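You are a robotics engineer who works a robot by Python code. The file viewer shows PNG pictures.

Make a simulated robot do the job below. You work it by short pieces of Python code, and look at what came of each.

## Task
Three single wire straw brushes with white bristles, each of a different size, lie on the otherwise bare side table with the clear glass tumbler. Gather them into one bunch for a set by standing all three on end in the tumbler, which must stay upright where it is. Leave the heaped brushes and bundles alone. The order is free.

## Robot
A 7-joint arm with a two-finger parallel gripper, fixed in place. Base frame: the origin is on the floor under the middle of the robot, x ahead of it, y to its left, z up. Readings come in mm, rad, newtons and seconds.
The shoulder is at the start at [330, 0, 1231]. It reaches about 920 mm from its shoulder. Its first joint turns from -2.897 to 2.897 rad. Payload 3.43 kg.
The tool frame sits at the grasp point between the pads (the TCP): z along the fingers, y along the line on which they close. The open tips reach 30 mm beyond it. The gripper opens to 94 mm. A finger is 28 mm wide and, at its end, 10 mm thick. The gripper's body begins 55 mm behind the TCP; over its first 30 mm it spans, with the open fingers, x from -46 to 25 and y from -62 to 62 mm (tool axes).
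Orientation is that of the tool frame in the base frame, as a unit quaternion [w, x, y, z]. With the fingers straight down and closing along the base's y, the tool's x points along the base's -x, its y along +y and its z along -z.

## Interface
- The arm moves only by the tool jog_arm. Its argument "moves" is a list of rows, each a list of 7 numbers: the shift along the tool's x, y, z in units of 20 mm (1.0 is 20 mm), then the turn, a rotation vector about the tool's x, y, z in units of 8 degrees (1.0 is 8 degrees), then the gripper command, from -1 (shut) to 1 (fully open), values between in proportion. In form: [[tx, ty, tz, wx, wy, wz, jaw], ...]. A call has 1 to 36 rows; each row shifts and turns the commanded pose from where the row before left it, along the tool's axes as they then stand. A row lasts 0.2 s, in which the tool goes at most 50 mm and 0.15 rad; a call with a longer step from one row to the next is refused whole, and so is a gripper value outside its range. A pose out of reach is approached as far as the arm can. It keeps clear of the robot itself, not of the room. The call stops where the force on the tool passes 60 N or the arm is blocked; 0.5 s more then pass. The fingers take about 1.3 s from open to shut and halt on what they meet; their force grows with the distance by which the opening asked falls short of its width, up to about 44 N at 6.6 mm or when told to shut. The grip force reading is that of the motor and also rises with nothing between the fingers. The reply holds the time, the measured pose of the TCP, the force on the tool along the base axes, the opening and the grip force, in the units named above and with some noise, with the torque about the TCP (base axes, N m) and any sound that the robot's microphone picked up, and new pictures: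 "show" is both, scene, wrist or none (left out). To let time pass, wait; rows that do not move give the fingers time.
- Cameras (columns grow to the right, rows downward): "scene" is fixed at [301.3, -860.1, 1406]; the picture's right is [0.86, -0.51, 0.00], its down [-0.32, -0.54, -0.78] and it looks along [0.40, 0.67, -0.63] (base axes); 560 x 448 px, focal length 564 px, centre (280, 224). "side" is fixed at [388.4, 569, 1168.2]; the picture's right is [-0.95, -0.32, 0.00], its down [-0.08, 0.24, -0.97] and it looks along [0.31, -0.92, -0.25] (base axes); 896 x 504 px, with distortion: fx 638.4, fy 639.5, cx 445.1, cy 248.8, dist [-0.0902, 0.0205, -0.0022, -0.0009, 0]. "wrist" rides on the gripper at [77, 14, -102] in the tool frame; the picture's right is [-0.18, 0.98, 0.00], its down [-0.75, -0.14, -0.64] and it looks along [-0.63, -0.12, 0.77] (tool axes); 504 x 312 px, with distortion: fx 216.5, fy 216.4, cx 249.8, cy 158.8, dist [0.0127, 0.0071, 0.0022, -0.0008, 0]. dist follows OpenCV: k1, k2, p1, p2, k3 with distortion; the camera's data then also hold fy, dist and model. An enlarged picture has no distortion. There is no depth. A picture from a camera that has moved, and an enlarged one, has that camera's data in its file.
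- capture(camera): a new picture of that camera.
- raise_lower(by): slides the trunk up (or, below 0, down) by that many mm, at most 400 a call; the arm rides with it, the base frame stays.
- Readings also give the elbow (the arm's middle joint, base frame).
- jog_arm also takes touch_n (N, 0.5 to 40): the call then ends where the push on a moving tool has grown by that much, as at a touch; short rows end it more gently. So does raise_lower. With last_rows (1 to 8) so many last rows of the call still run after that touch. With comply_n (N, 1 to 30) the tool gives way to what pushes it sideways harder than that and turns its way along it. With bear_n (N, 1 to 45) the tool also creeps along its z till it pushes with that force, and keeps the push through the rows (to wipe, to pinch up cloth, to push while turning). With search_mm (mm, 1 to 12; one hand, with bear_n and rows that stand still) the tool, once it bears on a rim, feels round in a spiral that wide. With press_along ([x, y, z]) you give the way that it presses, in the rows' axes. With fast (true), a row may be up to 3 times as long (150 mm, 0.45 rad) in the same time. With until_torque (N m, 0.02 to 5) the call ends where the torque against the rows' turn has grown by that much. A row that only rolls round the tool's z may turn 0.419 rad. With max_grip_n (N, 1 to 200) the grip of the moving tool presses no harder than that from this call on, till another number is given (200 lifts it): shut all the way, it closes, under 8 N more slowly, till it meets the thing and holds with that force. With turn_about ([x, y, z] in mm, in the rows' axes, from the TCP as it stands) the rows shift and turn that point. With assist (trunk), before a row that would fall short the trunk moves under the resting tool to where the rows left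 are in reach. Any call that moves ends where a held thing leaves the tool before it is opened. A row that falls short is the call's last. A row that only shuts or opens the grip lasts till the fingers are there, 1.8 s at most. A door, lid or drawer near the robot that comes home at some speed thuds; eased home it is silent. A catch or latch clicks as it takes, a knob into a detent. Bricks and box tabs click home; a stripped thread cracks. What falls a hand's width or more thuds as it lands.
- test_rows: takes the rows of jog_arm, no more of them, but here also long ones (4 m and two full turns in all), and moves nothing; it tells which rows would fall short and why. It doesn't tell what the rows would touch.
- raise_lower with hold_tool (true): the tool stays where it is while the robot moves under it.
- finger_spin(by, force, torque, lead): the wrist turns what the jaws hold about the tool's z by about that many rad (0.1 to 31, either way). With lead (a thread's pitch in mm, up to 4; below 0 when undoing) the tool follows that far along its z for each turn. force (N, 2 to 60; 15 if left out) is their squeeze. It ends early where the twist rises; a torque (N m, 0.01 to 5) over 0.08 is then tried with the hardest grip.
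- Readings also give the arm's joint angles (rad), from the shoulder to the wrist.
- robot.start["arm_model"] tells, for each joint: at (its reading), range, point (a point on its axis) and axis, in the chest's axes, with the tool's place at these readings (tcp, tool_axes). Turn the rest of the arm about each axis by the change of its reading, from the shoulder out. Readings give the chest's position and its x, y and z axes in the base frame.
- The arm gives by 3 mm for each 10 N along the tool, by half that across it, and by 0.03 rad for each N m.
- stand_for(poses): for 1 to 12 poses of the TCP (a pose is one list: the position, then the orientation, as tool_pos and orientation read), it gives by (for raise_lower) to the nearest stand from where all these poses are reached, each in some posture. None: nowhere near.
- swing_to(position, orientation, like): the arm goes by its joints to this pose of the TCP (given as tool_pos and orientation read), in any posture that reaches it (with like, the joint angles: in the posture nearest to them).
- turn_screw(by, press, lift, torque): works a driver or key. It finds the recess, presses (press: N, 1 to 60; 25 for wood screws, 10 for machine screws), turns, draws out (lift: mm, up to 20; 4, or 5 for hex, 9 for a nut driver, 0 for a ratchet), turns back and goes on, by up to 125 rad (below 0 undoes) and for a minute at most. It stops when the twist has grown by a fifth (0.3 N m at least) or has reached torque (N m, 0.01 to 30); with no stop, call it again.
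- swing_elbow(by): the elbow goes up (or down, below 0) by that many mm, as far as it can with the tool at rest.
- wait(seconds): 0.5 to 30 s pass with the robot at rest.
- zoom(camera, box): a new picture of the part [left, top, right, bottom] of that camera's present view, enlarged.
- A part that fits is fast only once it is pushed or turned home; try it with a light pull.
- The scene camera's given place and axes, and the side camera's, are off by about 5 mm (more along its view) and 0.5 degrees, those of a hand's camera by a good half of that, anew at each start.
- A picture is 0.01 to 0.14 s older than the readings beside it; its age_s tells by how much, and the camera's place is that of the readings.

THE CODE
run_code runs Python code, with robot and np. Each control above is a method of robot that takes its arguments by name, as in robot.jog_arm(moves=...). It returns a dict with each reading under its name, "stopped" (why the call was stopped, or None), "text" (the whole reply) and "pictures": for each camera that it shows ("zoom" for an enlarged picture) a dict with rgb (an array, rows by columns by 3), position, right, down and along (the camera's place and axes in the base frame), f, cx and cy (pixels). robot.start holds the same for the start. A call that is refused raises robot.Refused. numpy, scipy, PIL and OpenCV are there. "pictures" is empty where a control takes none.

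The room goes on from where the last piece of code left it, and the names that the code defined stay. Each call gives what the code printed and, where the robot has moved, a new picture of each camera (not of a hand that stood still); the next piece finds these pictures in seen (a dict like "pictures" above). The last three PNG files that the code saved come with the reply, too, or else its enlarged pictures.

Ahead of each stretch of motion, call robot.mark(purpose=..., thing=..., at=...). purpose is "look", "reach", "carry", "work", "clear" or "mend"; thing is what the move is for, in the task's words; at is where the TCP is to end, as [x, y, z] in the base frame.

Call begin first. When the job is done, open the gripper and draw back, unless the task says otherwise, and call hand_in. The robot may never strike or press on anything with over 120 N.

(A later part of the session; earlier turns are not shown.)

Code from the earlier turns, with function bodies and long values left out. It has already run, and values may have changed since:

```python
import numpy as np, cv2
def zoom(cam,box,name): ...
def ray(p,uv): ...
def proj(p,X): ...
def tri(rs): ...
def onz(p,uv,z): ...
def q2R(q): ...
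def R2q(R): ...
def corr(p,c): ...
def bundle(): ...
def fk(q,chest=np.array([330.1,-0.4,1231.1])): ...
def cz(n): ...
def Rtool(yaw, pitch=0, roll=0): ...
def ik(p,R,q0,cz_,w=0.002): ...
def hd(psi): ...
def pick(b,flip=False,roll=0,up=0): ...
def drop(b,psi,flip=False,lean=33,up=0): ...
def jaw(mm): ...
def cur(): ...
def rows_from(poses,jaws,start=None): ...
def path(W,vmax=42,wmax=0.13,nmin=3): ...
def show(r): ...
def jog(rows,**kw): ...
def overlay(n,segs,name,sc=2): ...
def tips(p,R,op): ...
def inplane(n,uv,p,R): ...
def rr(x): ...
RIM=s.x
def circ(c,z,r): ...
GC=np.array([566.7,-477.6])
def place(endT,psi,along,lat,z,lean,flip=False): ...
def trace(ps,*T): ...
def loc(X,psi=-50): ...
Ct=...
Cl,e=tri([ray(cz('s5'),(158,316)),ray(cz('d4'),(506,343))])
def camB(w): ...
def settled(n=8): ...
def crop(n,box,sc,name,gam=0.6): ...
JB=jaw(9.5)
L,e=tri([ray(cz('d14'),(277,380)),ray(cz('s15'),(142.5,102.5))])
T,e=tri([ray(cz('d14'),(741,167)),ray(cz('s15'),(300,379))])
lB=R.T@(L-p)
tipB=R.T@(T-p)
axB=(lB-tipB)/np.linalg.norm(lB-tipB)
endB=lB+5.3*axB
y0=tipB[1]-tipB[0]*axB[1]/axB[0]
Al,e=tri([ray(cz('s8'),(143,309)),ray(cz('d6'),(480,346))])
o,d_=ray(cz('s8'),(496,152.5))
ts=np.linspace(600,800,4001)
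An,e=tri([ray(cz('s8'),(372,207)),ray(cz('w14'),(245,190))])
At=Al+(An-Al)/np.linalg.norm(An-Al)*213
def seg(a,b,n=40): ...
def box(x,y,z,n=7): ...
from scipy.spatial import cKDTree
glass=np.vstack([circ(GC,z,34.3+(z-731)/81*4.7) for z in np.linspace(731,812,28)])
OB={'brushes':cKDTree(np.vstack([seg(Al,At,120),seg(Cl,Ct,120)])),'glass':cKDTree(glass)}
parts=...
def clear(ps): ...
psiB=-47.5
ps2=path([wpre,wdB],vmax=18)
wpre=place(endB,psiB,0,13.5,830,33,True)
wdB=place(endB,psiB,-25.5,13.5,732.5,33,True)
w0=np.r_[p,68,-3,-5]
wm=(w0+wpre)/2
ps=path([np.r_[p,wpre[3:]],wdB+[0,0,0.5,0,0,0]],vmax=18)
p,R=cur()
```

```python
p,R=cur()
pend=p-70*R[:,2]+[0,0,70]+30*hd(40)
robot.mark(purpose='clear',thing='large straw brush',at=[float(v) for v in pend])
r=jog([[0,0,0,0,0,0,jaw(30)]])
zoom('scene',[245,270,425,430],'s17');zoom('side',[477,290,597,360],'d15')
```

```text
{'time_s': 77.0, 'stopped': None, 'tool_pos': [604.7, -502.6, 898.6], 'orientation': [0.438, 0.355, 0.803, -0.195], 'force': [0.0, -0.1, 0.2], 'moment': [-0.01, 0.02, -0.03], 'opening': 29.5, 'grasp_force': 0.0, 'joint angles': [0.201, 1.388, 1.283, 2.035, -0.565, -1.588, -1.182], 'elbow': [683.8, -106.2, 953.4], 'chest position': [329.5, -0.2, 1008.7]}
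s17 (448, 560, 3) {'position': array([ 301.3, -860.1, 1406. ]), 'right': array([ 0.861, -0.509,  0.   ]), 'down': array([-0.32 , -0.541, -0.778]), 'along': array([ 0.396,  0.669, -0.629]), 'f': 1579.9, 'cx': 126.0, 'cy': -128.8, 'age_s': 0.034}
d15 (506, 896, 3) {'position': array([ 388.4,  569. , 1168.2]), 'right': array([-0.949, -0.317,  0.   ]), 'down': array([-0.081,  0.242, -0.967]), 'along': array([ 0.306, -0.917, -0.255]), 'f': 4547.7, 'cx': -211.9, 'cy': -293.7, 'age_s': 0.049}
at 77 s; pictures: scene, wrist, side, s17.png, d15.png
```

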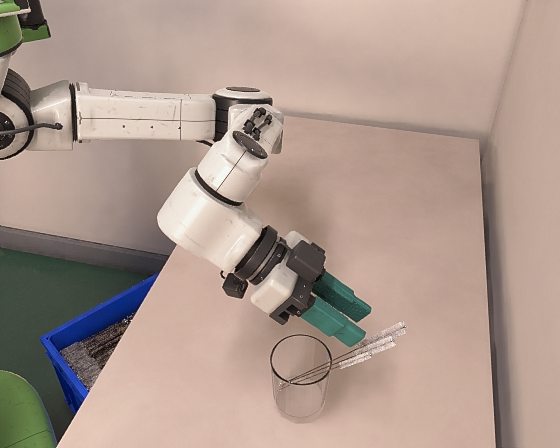

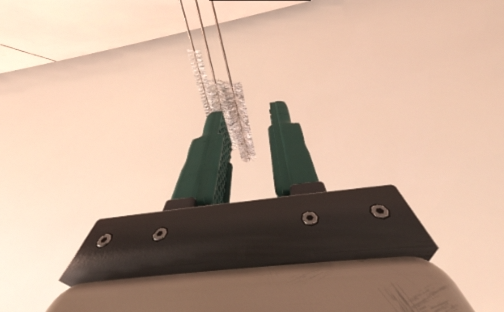

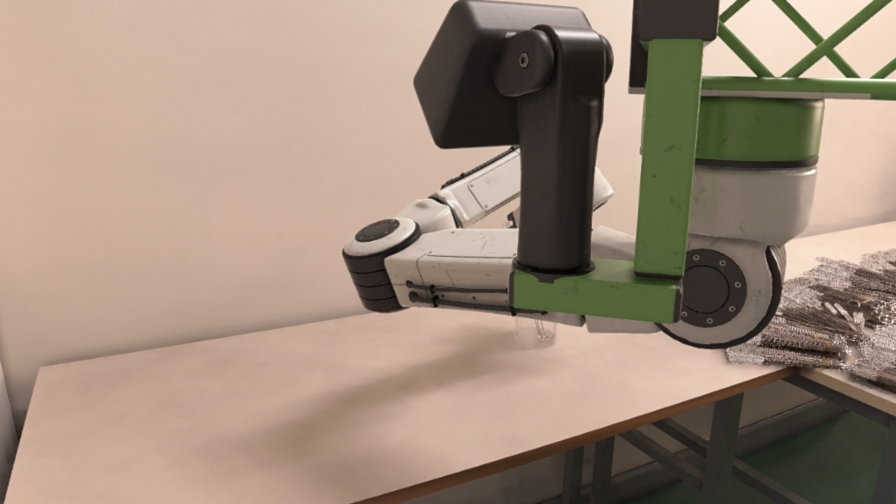

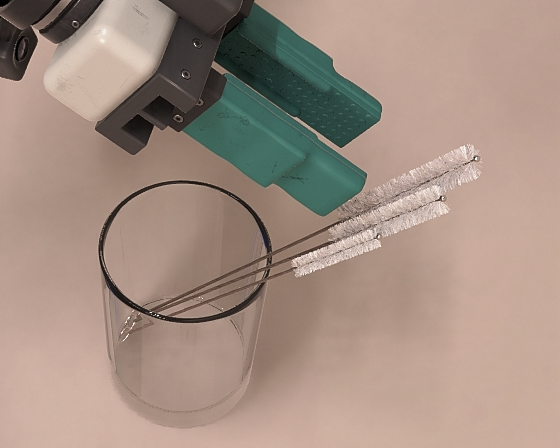

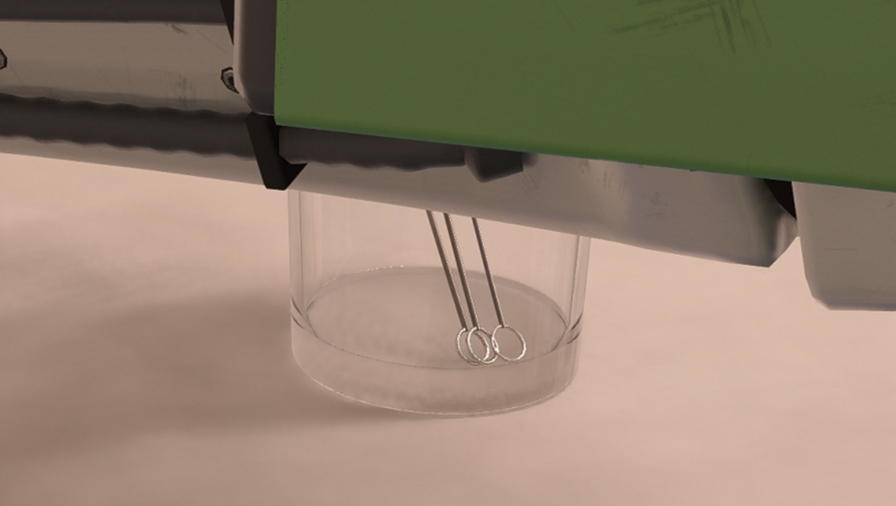

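```python
p,R=cur()
pend=p-45*R[:,2]+[0,0,90]+70*hd(42)
robot.mark(purpose='clear',thing='large straw brush',at=[float(v) for v in pend])
ps=path([np.r_[p,132.4,-57,0],np.r_[p-25*R[:,2]+[0,0,20],132.4,-57,0],np.r_[pend,132.4,-45,0]],vmax=28)
rows=rows_from(ps,[jaw(30)]*2+[1.0]*(len(ps)-2));tr=robot.test_rows(moves=rows);print(tr['text'])
if 'every row' in tr['text']: r=jog(rows)
zoom('scene',[245,270,425,430],'s18');zoom('side',[477,290,597,360],'d16')
overlay('s18',[circ(RIM,RIM[2],RIM[3]),circ(RIM,720,35.5)],'o1')
```

```text
every row is in reach
{'time_s': 79.1, 'stopped': None, 'tool_pos': [632.1, -426.0, 1013.7], 'orientation': [0.348, 0.374, 0.846, -0.154], 'force': [0.4, 0.6, 0.4], 'moment': [-0.02, -0.01, 0.02], 'opening': 93.8, 'grasp_force': 0.0, 'joint angles': [0.091, 1.539, 1.002, 1.965, -1.025, -1.756, -0.99], 'elbow': [697.3, -64.2, 1024.6], 'chest position': [331.4, -0.3, 1015.2]}
s18 (448, 560, 3) {'position': array([ 301.3, -860.1, 1406. ]), 'right': array([ 0.861, -0.509,  0.   ]), 'down': array([-0.32 , -0.541, -0.778]), 'along': array([ 0.396,  0.669, -0.629]), 'f': 1579.9, 'cx': 126.0, 'cy': -128.8, 'age_s': 0.052}
d16 (506, 896, 3) {'position': array([ 388.4,  569. , 1168.2]), 'right': array([-0.949, -0.317,  0.   ]), 'down': array([-0.081,  0.242, -0.967]), 'along': array([ 0.306, -0.917, -0.255]), 'f': 4547.7, 'cx': -211.9, 'cy': -293.7, 'age_s': 0.033}
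at 79 s; pictures: scene, wrist, side, s18.png, d16.png, o1.png
```

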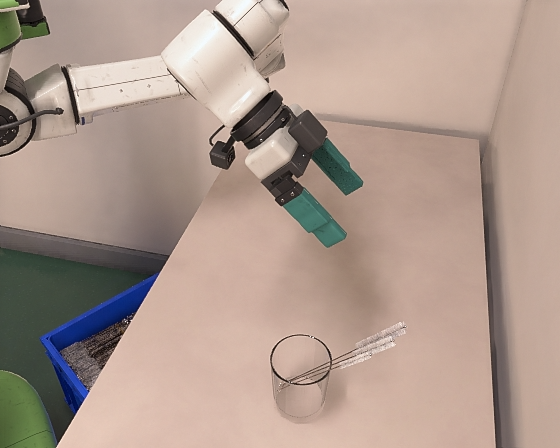

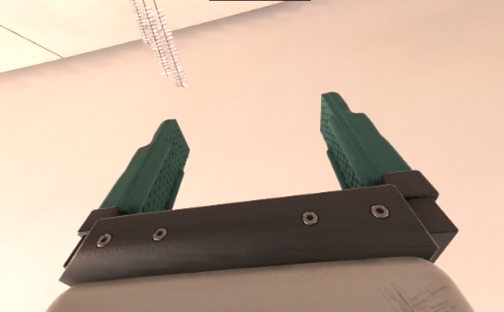

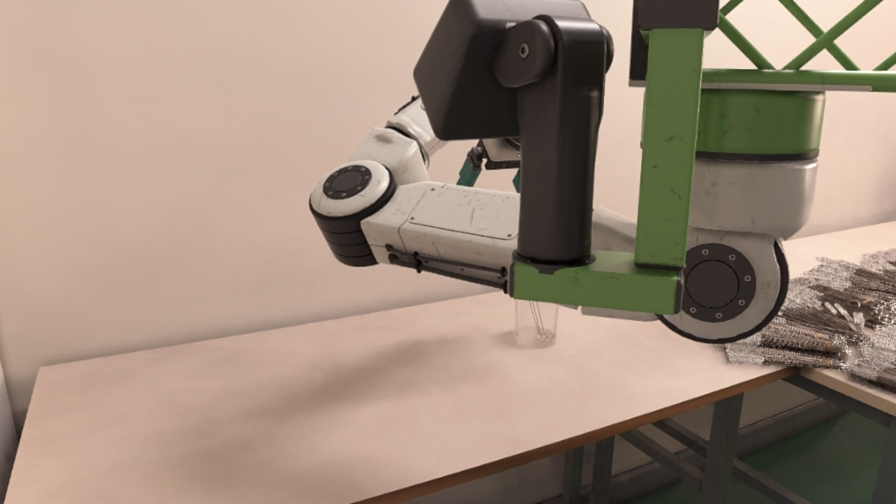

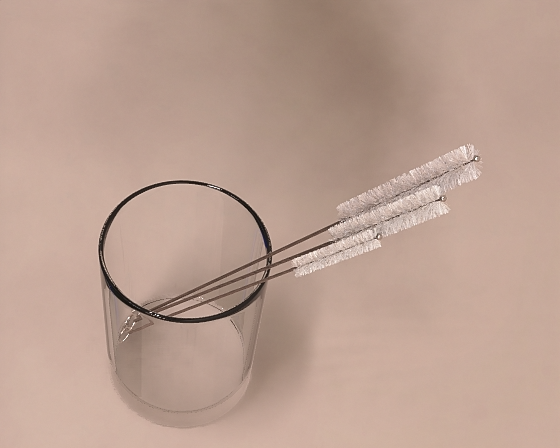

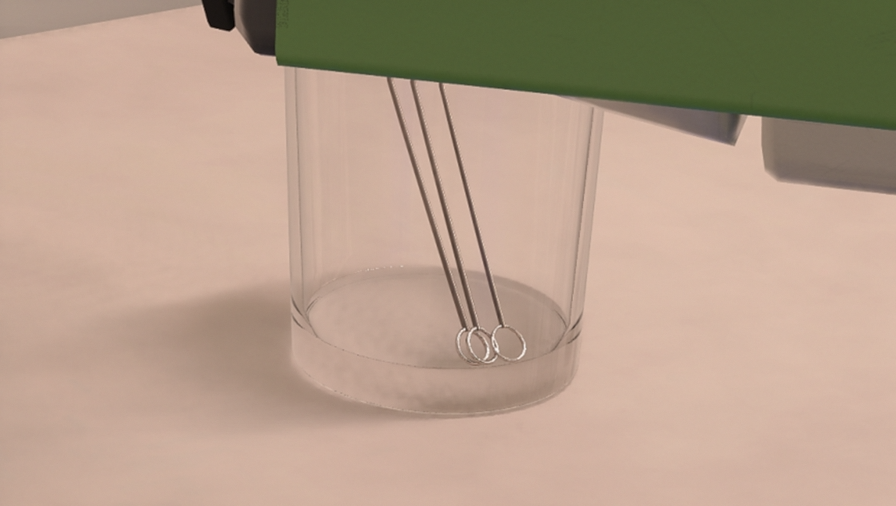

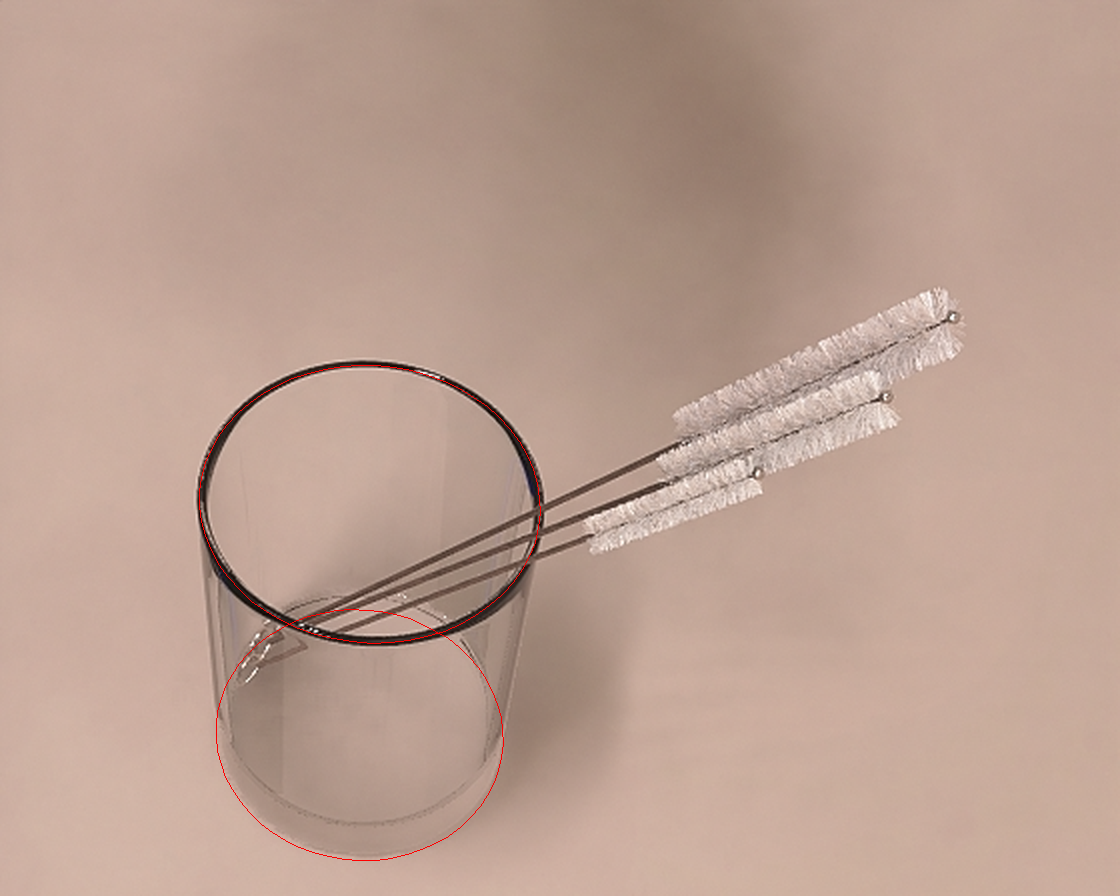

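Request:
hand_in()

```text
Handed in.
```

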